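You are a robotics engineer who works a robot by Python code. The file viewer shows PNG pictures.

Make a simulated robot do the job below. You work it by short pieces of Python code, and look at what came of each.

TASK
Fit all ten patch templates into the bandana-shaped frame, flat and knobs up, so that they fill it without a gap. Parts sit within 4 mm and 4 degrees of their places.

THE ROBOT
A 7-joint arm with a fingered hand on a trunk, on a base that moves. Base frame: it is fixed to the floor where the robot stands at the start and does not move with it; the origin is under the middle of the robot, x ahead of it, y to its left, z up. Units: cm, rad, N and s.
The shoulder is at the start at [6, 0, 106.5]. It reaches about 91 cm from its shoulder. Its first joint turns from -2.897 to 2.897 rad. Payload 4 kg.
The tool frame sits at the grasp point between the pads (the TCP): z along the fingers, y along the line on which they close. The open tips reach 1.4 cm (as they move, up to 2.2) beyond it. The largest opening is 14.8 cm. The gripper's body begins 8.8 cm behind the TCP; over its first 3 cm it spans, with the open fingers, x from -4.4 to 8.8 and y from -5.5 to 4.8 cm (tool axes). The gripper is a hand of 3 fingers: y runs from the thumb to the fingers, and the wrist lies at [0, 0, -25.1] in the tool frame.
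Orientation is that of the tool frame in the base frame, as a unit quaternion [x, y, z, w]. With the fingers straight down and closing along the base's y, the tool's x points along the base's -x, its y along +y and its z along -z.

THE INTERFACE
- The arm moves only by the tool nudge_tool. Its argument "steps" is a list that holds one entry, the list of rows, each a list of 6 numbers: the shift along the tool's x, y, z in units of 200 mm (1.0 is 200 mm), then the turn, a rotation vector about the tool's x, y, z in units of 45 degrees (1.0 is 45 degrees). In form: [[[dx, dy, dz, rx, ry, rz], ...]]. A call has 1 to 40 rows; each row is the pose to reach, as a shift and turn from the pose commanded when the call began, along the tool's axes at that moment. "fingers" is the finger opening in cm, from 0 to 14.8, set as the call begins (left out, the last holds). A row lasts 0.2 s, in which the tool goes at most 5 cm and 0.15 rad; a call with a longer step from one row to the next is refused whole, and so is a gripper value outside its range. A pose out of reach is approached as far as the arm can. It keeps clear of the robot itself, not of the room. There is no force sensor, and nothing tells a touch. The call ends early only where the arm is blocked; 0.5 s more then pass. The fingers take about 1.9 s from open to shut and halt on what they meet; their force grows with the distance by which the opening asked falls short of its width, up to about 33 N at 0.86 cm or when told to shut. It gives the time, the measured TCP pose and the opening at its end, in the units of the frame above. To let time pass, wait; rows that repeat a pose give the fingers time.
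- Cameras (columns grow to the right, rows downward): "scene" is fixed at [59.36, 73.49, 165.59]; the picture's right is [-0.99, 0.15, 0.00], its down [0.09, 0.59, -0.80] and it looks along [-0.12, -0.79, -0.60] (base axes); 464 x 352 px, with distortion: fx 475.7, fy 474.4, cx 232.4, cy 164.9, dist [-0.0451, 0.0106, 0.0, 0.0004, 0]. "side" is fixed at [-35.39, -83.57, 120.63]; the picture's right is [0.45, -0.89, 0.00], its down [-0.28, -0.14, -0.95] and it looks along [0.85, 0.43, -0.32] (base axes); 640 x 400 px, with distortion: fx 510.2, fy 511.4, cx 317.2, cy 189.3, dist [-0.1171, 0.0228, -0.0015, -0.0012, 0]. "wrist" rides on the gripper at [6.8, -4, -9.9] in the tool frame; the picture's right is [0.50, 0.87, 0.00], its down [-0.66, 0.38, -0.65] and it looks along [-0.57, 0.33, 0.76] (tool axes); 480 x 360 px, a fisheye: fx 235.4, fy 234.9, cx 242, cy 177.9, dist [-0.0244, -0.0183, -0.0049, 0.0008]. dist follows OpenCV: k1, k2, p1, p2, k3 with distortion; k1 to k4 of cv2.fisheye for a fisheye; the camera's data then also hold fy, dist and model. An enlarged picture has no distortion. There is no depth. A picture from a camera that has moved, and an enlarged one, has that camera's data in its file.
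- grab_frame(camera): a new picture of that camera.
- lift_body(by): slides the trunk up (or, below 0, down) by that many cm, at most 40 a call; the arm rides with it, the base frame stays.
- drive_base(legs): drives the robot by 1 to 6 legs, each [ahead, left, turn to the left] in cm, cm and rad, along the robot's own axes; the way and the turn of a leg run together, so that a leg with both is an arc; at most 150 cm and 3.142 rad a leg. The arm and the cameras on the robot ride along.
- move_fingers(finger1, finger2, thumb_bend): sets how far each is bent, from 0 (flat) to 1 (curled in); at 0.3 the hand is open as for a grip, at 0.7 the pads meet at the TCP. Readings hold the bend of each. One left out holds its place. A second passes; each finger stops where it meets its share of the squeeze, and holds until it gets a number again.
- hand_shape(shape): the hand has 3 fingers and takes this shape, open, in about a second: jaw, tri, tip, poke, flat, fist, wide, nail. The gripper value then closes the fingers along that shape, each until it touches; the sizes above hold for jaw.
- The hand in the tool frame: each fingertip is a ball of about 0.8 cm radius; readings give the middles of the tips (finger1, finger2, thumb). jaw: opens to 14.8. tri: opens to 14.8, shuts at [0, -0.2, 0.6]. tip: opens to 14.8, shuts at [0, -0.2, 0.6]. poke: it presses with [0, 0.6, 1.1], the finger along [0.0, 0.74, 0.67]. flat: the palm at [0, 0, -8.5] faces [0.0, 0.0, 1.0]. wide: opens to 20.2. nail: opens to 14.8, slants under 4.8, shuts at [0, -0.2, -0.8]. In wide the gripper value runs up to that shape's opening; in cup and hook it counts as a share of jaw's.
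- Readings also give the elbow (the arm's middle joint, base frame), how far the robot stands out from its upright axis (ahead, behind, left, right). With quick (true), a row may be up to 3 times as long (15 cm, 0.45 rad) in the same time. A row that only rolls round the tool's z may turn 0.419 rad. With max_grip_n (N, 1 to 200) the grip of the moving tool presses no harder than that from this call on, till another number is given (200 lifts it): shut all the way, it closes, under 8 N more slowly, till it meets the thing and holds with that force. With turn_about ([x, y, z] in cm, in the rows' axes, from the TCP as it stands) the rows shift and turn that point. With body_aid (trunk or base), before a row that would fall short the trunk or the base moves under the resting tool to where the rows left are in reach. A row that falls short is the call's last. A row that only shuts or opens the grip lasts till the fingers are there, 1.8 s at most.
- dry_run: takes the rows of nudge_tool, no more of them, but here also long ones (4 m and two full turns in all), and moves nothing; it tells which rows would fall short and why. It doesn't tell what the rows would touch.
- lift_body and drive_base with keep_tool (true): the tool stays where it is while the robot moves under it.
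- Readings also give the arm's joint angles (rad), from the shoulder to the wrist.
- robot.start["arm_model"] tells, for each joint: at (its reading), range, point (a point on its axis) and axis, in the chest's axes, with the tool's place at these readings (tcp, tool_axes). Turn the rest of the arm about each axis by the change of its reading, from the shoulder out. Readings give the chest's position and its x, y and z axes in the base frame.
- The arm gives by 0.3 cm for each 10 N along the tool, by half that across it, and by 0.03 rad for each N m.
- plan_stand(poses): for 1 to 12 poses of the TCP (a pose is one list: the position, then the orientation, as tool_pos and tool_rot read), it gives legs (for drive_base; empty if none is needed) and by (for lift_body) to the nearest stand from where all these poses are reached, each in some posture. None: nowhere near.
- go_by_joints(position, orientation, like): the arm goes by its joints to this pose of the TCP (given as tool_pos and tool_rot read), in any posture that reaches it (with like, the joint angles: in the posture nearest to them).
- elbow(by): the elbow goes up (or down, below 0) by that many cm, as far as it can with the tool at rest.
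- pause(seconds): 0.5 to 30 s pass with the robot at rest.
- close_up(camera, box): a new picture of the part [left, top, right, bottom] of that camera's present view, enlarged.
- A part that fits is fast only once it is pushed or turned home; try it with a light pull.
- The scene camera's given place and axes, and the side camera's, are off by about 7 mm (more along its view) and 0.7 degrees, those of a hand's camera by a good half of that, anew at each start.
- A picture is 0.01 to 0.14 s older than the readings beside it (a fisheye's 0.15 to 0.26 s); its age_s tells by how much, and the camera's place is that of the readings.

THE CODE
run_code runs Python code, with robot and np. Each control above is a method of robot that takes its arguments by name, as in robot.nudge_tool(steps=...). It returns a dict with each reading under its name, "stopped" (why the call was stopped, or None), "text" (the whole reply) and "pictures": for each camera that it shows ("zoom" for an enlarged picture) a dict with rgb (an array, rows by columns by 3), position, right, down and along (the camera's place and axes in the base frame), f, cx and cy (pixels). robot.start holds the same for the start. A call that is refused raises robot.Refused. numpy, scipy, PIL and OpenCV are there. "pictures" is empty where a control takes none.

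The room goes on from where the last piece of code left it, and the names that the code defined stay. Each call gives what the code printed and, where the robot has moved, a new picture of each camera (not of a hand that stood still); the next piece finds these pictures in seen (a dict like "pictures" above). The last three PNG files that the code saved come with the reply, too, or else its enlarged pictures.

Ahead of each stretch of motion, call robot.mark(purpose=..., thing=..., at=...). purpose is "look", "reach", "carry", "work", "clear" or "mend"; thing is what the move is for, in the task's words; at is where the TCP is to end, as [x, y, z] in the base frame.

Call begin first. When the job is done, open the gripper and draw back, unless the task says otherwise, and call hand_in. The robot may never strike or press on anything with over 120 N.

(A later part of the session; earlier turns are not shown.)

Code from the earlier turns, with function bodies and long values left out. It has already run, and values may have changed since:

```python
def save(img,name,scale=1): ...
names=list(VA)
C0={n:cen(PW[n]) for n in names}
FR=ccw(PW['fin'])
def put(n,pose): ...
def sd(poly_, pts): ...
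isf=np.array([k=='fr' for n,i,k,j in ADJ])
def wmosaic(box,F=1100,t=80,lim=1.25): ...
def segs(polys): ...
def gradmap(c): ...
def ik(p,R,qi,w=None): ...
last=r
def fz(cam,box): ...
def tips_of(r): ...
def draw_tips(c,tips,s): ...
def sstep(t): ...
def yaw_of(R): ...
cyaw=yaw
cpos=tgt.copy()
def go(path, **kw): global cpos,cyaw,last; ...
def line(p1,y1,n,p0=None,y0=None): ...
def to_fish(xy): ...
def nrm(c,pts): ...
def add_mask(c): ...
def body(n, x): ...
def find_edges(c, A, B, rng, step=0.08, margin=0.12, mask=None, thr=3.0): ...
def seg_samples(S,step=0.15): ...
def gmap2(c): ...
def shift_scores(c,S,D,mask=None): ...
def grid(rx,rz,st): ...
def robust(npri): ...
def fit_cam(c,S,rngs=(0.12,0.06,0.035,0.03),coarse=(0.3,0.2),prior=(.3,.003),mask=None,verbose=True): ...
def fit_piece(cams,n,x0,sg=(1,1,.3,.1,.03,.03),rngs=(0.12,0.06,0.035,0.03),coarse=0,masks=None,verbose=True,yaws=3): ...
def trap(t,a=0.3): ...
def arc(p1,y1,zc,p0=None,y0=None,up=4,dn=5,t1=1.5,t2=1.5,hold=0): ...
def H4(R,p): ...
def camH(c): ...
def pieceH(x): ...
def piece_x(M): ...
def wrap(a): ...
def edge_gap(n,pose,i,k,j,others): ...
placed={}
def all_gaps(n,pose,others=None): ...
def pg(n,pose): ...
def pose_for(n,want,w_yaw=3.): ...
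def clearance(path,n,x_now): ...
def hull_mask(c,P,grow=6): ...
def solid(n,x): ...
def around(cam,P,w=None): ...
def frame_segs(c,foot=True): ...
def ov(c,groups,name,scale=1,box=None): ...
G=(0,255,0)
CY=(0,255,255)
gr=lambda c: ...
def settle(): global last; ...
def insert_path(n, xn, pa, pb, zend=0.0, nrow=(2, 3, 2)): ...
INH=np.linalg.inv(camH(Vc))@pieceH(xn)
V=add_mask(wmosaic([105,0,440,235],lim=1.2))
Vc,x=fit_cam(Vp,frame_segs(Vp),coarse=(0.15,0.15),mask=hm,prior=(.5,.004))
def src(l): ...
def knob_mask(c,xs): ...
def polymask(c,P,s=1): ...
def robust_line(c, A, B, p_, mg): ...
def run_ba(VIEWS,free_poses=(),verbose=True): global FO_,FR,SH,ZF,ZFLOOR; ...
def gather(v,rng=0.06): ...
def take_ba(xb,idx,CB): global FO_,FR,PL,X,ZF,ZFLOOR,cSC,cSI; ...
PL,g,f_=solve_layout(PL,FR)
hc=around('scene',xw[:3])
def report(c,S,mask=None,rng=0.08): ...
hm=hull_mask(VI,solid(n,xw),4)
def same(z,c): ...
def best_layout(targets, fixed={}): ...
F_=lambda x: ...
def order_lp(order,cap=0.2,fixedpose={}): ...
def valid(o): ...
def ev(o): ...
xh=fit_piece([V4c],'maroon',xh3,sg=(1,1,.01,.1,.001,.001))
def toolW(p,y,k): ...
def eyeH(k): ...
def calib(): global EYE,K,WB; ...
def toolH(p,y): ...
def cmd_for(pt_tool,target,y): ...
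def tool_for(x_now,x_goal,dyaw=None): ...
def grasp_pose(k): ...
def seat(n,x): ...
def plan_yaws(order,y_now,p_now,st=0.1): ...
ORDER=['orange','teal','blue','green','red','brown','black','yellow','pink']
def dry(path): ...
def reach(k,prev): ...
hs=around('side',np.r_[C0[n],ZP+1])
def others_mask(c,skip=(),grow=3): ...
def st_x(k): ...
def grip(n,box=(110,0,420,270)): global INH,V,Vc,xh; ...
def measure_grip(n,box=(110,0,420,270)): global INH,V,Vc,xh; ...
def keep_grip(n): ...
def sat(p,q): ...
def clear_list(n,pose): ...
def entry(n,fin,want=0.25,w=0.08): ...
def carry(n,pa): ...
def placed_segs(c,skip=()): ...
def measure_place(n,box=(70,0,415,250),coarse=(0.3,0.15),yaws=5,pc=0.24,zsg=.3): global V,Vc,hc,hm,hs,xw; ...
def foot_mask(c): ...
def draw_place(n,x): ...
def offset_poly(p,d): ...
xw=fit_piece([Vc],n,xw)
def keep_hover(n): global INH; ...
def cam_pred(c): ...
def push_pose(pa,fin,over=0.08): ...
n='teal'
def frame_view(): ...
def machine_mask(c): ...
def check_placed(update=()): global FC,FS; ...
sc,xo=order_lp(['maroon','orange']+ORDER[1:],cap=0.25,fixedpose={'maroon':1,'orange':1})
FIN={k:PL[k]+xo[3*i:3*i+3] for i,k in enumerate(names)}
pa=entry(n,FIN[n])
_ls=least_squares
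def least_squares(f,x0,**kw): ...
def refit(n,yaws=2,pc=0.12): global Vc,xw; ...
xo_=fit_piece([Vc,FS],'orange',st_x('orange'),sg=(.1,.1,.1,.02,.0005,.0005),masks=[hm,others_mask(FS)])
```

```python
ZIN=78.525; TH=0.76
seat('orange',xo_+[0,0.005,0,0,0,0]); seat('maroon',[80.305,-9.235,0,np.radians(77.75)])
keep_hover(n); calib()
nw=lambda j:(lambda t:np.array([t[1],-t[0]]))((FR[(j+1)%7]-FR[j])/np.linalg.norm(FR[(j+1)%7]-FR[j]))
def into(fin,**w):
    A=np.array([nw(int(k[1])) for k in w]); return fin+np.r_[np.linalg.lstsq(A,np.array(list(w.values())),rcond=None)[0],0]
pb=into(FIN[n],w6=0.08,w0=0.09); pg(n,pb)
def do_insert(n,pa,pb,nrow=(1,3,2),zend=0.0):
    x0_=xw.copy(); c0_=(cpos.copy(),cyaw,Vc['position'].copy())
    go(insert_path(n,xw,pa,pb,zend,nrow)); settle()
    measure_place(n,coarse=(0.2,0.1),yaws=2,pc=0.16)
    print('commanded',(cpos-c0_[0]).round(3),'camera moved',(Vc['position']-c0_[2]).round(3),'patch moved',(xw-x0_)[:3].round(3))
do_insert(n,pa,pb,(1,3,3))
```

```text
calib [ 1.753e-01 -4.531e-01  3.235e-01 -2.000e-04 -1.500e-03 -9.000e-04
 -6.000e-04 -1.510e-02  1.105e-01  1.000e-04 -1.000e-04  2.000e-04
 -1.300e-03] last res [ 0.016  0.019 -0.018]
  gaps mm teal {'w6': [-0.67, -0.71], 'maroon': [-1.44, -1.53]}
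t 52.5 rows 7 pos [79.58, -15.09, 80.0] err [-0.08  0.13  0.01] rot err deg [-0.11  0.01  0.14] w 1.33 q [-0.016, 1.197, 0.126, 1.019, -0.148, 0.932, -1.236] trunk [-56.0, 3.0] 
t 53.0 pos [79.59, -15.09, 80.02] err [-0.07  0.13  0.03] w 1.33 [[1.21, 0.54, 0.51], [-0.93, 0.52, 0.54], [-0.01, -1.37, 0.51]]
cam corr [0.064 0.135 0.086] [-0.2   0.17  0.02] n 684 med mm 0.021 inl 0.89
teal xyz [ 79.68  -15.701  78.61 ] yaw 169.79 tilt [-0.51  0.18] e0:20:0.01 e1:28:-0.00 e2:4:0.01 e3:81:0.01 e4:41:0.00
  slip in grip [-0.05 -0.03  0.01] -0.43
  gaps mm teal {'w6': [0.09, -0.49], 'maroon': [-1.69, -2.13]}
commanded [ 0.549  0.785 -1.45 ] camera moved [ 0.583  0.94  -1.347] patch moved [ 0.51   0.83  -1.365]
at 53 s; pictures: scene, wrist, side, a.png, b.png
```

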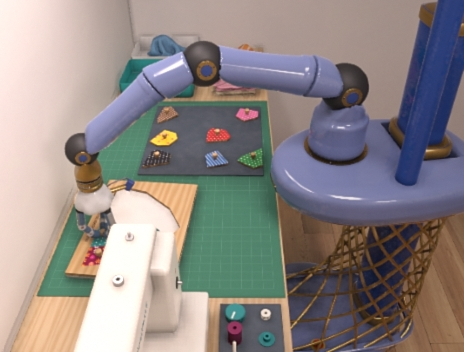

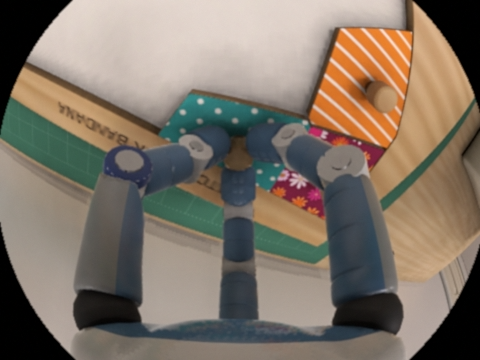

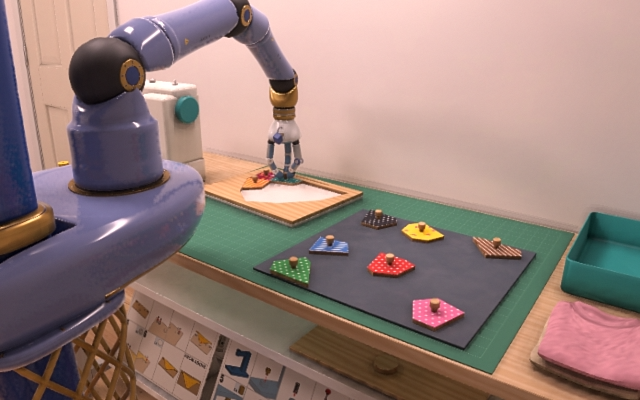

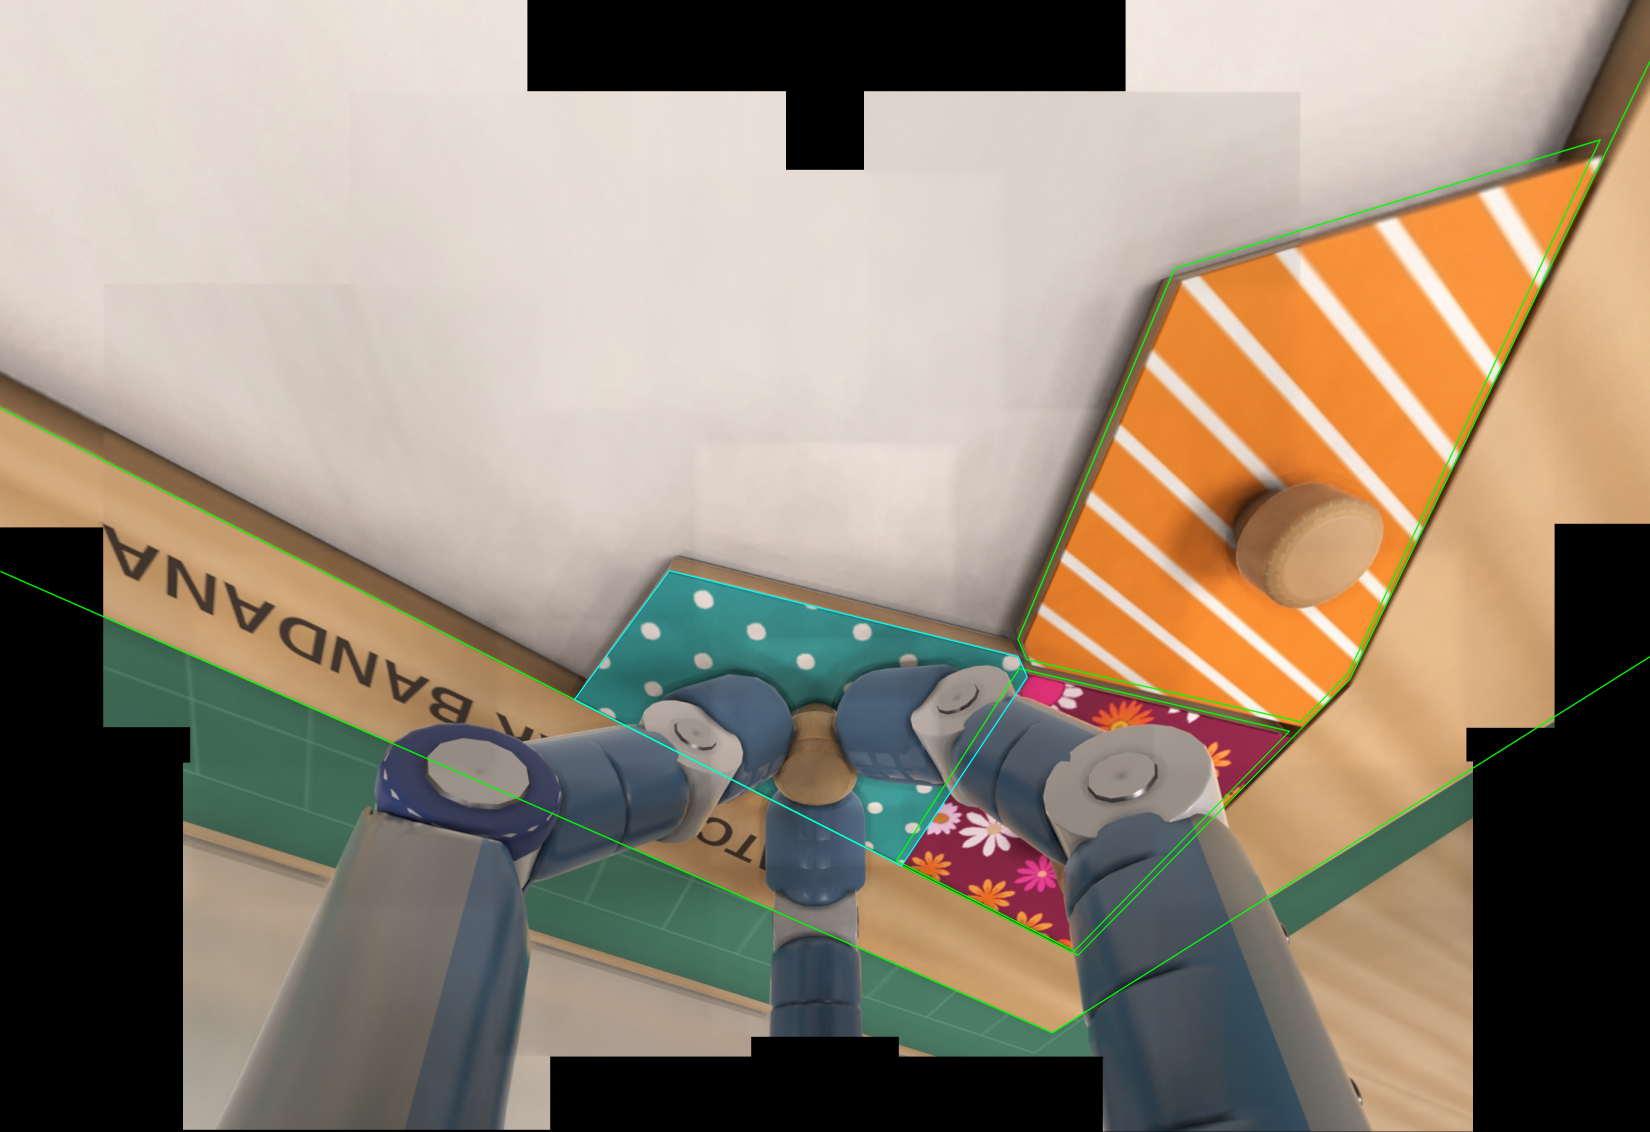

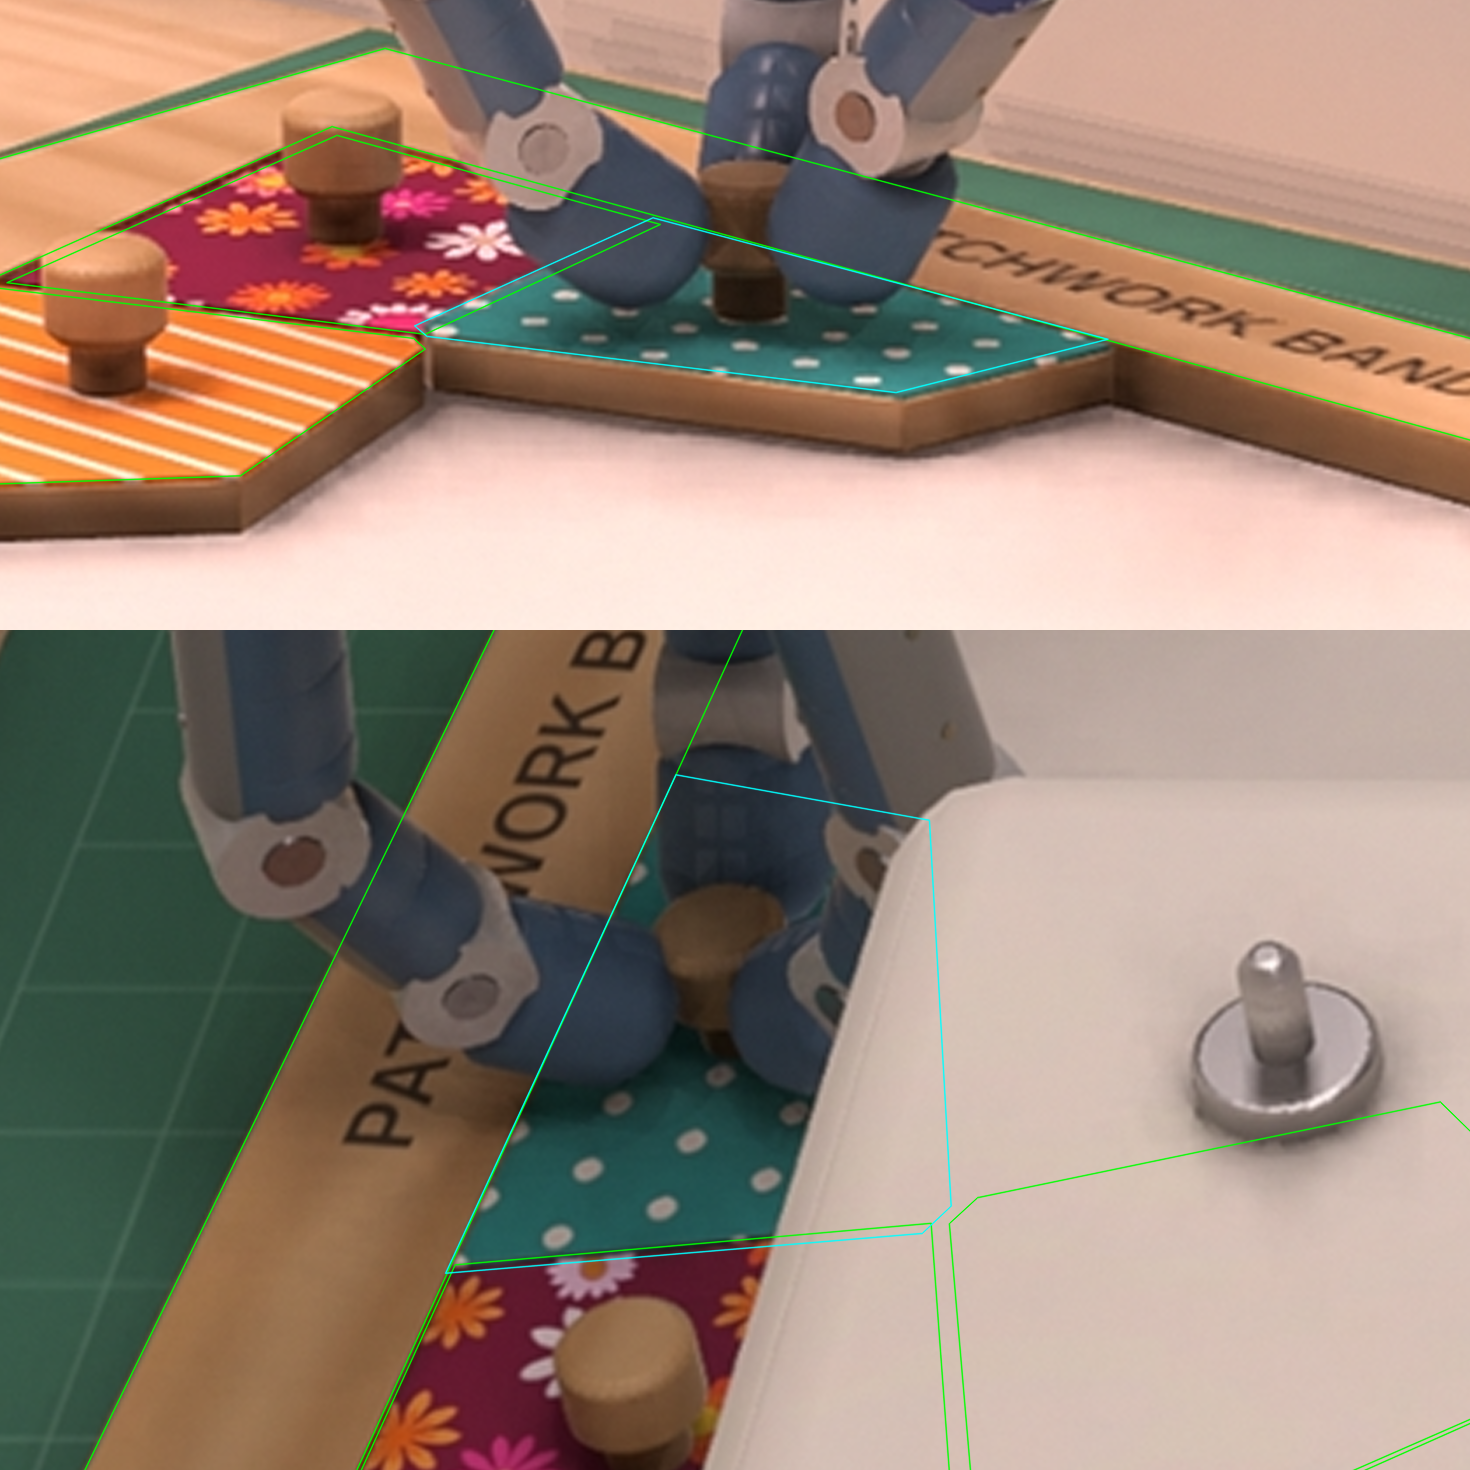

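```python
def ref_segs(c,skip=()):
    return frame_segs(c)+placed_segs(c,skip)
def fit_place_cam(Vp,mask,coarse,skip=()):
    # the wall's foot is hidden behind seated patches
    S=frame_segs(Vp,False)+placed_segs(Vp,skip)
    Q=[put(k,placed[k]) for k in placed]
    for A,B in frame_segs(Vp)[11:]:
        ts=np.linspace(0,1,41); P=A+ts[:,None]*(B-A); free=np.ones(41,bool)
        for q in Q: free&=sd(q,P[:,:2])>1.2
        i=0
        while i<41:
            if free[i]:
                j=i
                while j<40 and free[j+1]: j+=1
                if j>i+1: S.append((P[i],P[j]))
                i=j
            i+=1
    return fit_cam(Vp,S,rngs=(0.06,0.04,0.03,0.03),coarse=coarse,mask=mask,prior=(.2,.002))
def measure_place(n,box=(70,0,415,250),coarse=(0.3,0.15),yaws=5,pc=0.24,zsg=.3,skip=(),new=True):
    global V,Vc,xw,hs,hc,hm
    if new: V=add_mask(wmosaic(box,lim=1.25))
    Vp=cam_pred(V); xp=piece_x(camH(Vp)@INH)
    hm=hull_mask(Vp,solid(n,xp),25)|others_mask(Vp,[n],10)
    Vc,x=fit_place_cam(Vp,hm,coarse,skip)
    xr=piece_x(camH(Vc)@INH)
    xw=fit_piece([Vc],n,xr,sg=(.3,.3,zsg,.1,.03,.03),coarse=pc,yaws=yaws); print('  slip in grip',(xw-xr)[:3].round(2),np.degrees(wrap(xw[3]-xr[3])).round(2)); pg(n,xw[[0,1,3]])
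    hs=around('side',xw[:3]); hc=around('scene',xw[:3]); draw_place(n,xw)
measure_place(n,coarse=(0.2,0.1),yaws=2,pc=0.16,skip=['maroon'],new=False)
xm=fit_piece([Vc,hc],'maroon',st_x('maroon')+[0,.05,0,0,0,0],sg=(.1,.1,.003,.02,.0005,.0005),masks=[hm,machine_mask(hc)|others_mask(hc)],rngs=(.06,.04)); pg('maroon',xm[[0,1,3]])
```

```text
cam corr [-0.008 -0.103  0.081] [0.04 0.07 0.24] n 984 med mm 0.036 inl 0.94
teal xyz [ 79.62  -15.864  78.626] yaw 170.0 tilt [-0.27  0.08] e0:20:0.01 e1:28:-0.00 e2:4:0.01 e3:81:0.01 e4:41:0.00
  slip in grip [-0.05 -0.03  0.01] -0.43
  gaps mm teal {'w6': [0.1, -0.16], 'maroon': [-0.15, -0.38]}
maroon xyz [80.29  -9.194 78.525] yaw 77.64 tilt [-0.  0.] e1:59:0.02 e2:24:-0.01 e3:71:0.00 e0:36:0.16 e1:65:-0.02
  gaps mm maroon {'w6': [0.25, 0.21], 'w0': [0.6, 0.27], 'orange': [2.49, 1.95]}
at 53 s; pictures: a.png, b.png
```

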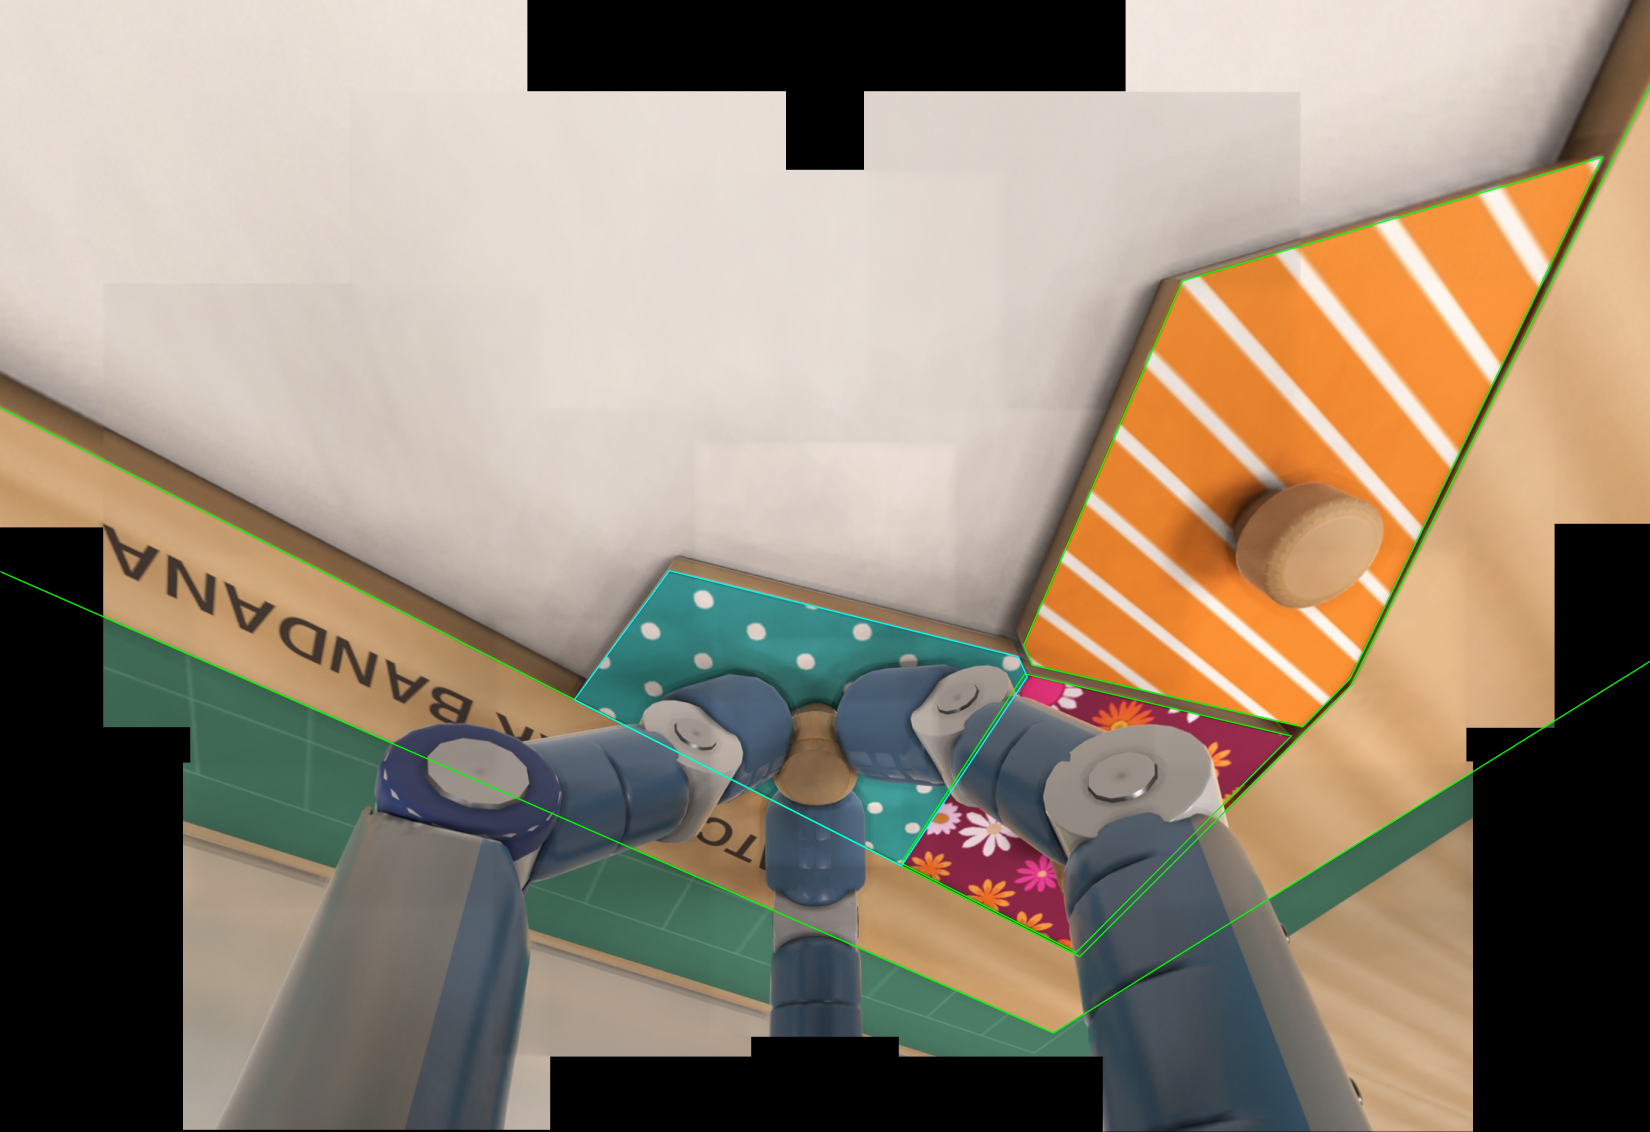

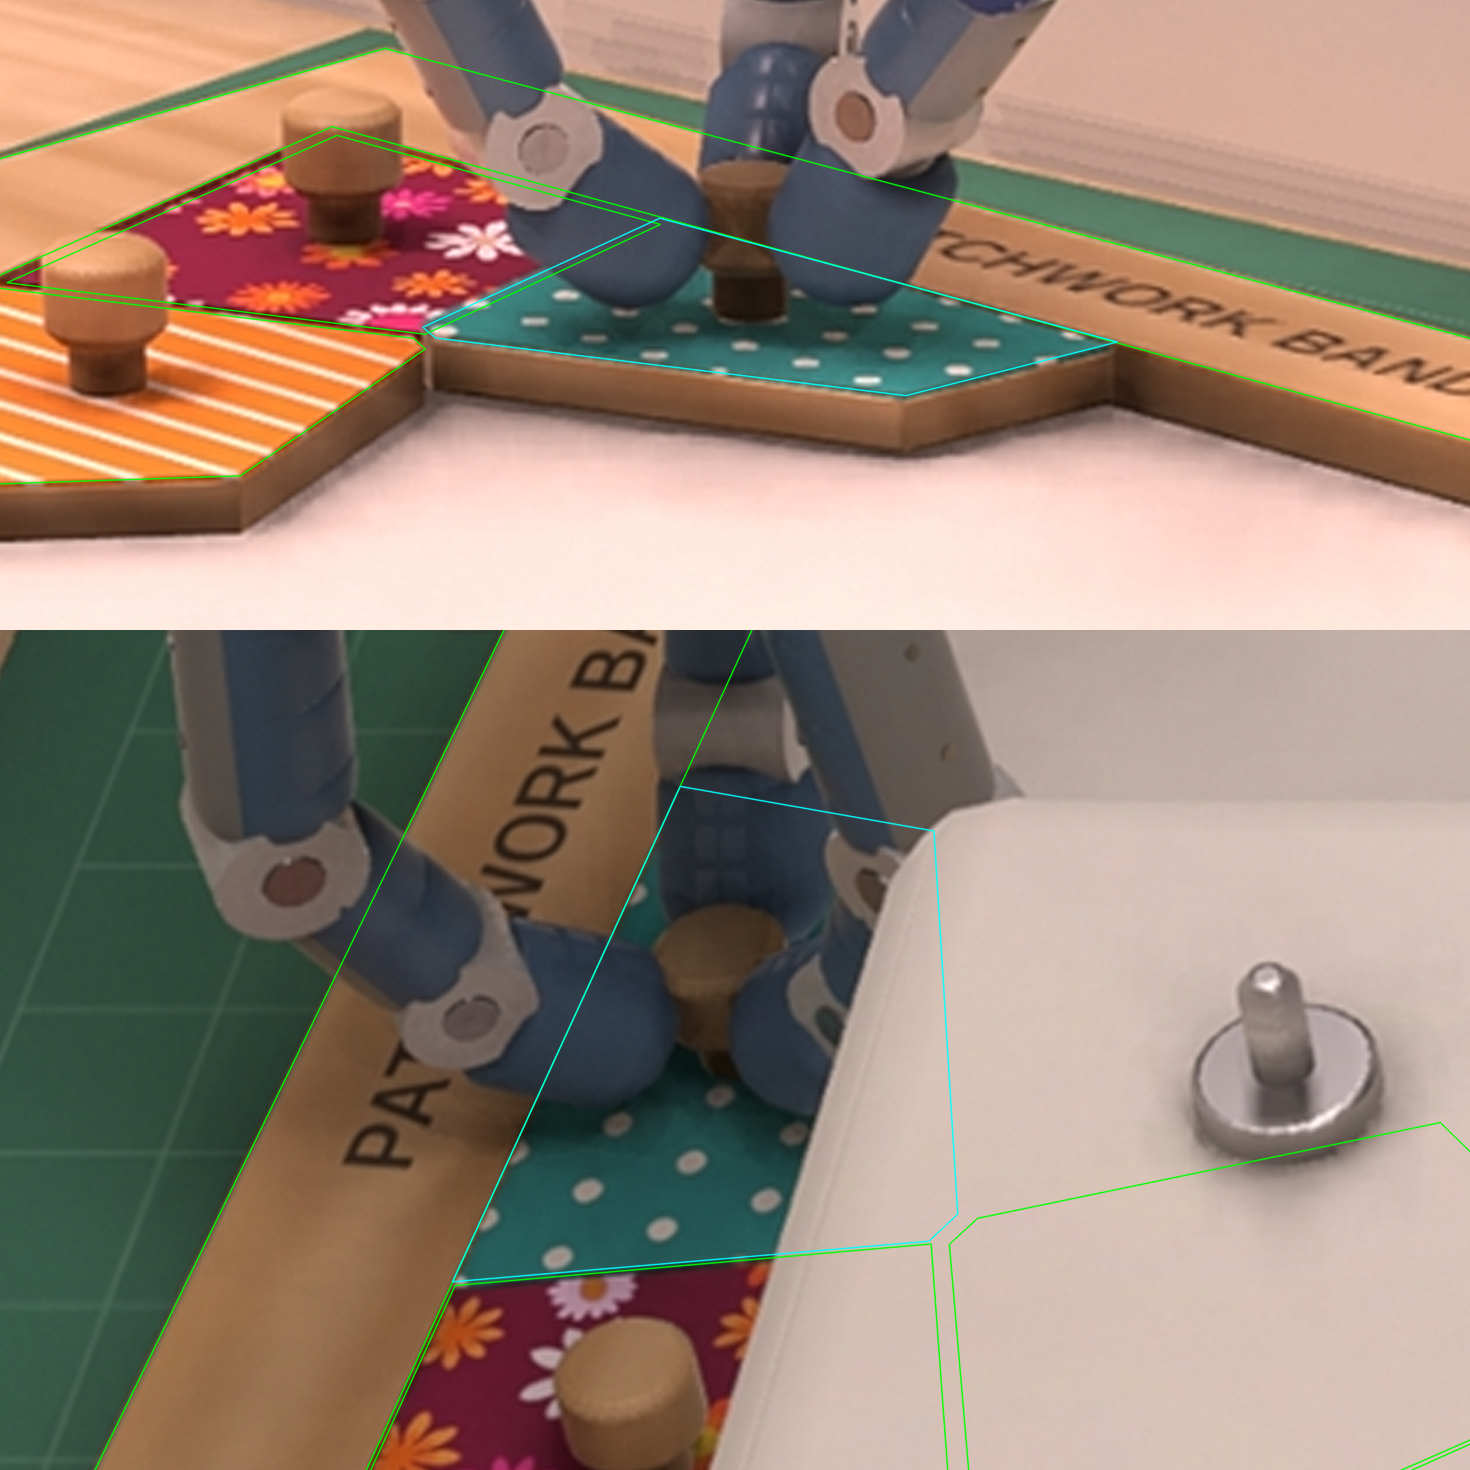

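```python
seat('maroon',xm); seat(n,xw)
prev=n; n='blue'; r=reach(n,prev); print(r['fingertips'])
_=check_placed()
```

```text
dry: every row is in reach
t 54.3 rows 1 pos [79.61, -15.08, 79.99] err [-0.05  0.14 -0.  ] rot err deg [-0.01 -0.11  0.14] w 3.4 q [-0.016, 1.196, 0.126, 1.021, -0.148, 0.93, -1.236] trunk [-56.0, 3.0] 
t 58.3 rows 18 pos [47.35, -44.16, 79.67] err [ 0.04  0.   -0.05] rot err deg [ 0.09 -0.24  0.24] w 3.44 q [0.637, 0.733, -0.082, 2.145, 0.22, 0.271, -0.984] trunk [-56.0, 3.0] 
[[2.15, 1.21, 0.52], [-2.17, 1.21, 0.49], [-0.07, -2.5, 0.65]]
maroon xyz [80.279 -9.155 78.527] yaw 77.73 tilt [-0.01 -0.01] e0:54:-0.15 e1:55:0.15 e2:32:0.02 e3:44:0.45 e0:35:0.00 e1:71:-0.01 e2:36:-0.61
    moved mm [-0.11  0.39] 0.09
orange xyz [73.504 -9.933 78.525] yaw -46.43 tilt [-0.01 -0.  ] e0:12:0.03 e1:89:-0.04 e2:60:0.02 e3:66:-0.23 e4:4:-0.14 e5:44:-0.05
    moved mm [0.84 0.31] -0.16
teal xyz [ 79.686 -15.813  78.526] yaw 170.13 tilt [0. 0.] e0:48:-0.08 e1:52:0.14 e2:4:0.16 e3:23:-0.12 e0:102:-0.01 e1:38:-0.01 e4:30:0.03
    moved mm [0.67 0.51] 0.13
at 58 s; pictures: scene, wrist, side, b.png, c.png
```

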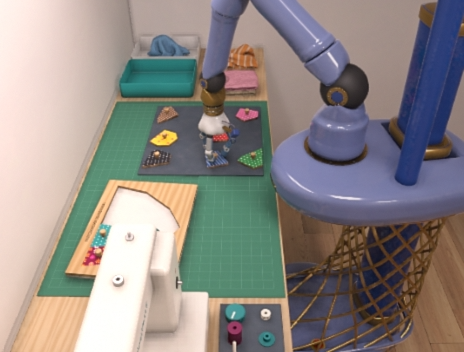

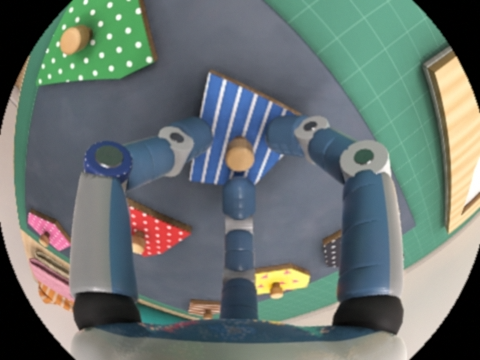

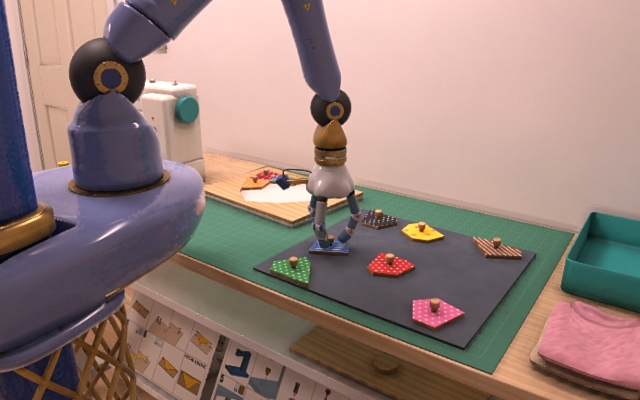

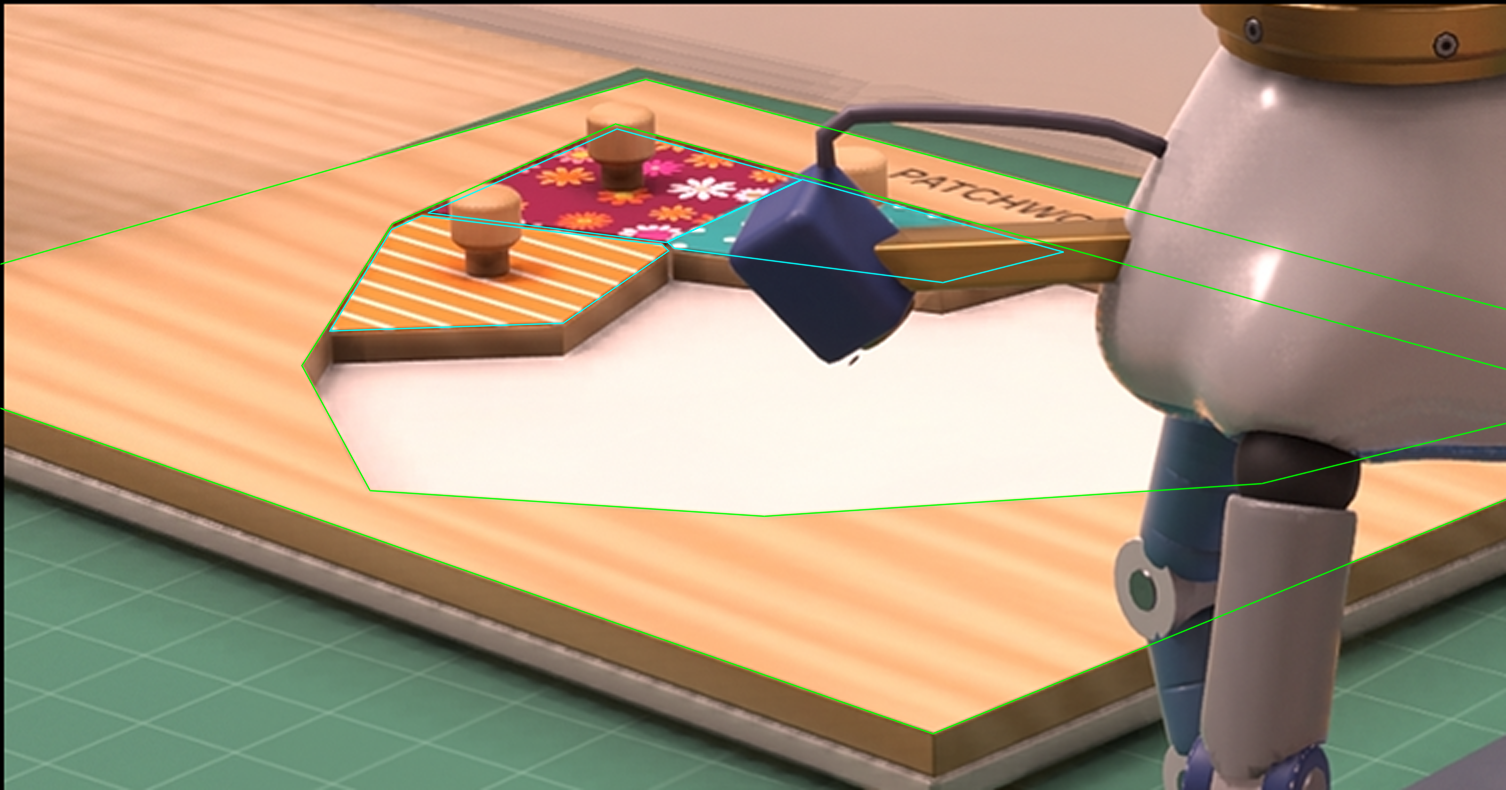

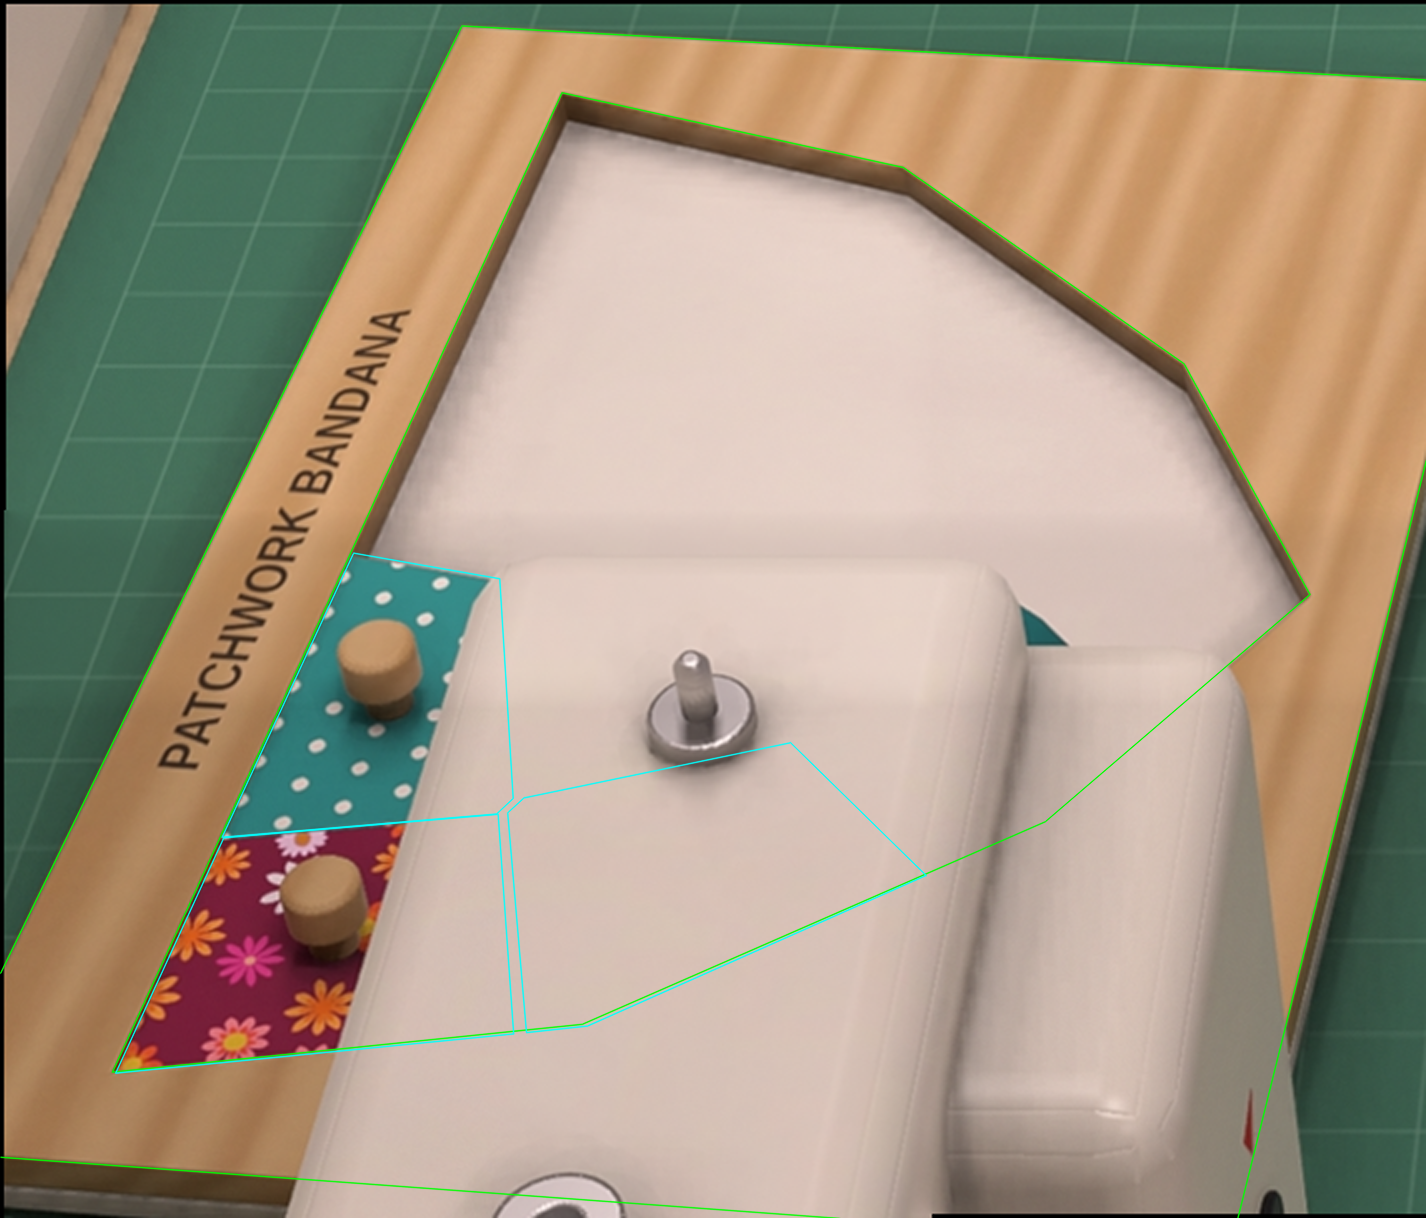

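```python
grip(n,box=(60,0,420,290))
assert np.linalg.norm(xh[:2]-C0[n])<0.4 and 0.9<last['width']<1.7
save(ov(Vc,[(segs([body(k,st_x(k)) for k in names if k!=n]),G),(segs([body(n,xh)]),CY)],None,0.4),'c.png')
keep_grip(n)
pa=entry(n,FIN[n]); pg(n,FIN[n]); pg(n,pa)
carry(n,pa); measure_place(n)
```

```text
t 59.8 rows 1 pos [47.35, -44.15, 79.66] err [ 0.04  0.01 -0.06] rot err deg [ 0.09 -0.24  0.24] w 1.33 q [0.637, 0.733, -0.082, 2.145, 0.22, 0.269, -0.984] trunk [-56.0, 3.0] 
[[1.24, 0.68, 0.61], [-1.26, 0.7, 0.49], [-0.11, -1.2, 0.52]]
cam corr [-0.059  0.019  0.047] [ 0.15 -0.16  0.25] n 553 med mm 0.032 inl 0.95
blue xyz [ 47.655 -44.55   78.124] yaw -0.11 tilt [0.07 0.01] e0:37:-0.00 e1:17:-0.03 e3:81:0.01
moved by [0.15 0.02] grip in tool [-0.02  0.16  1.97  1.  ]
calib [ 1.711e-01 -4.474e-01  3.306e-01 -2.000e-04 -1.500e-03 -1.300e-03
 -3.000e-04 -1.590e-02  1.031e-01  1.000e-04 -4.000e-04  4.000e-04
 -1.600e-03] last res [-0.048  0.015  0.037]
entry offset mm [-1.8  3.8] turn -0.07 clearance mm 2.5
  gaps mm blue {'w6': [-0.22, -0.12], 'w5': [-0.0, -0.05]}
  gaps mm blue {'w6': [2.5, 2.51], 'w5': [2.63, 2.5]}
clearance (np.float64(3.67), 'black')
dry: every row is in reach
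t 66.0 rows 29 pos [74.93, -30.65, 81.51] err [-0.14 -0.    0.03] rot err deg [-0.16  0.04 -0.03] w 1.34 q [0.442, 1.1, 0.436, 1.279, -0.517, 0.873, -2.501] trunk [-56.0, 3.0] 
t 66.5 pos [74.92, -30.66, 81.53] err [-0.15 -0.01  0.05] w 1.34 [[1.24, 0.68, 0.61], [-1.26, 0.7, 0.49], [-0.11, -1.2, 0.52]]
cam corr [-0.001 -0.062 -0.036] [-0.13  0.1   0.04] n 823 med mm 0.017 inl 0.9
blue xyz [ 75.069 -31.062  79.837] yaw 143.1 tilt [ 0.13 -1.51] e0:37:-0.01 e1:17:0.02 e2:22:-0.02 e3:81:0.02
  slip in grip [0.01 0.04 0.08] -2.58
  gaps mm blue {'w6': [4.15, 0.45], 'w5': [4.35, 1.02]}
at 67 s; pictures: scene, wrist, side, c.png, a.png, b.png
```

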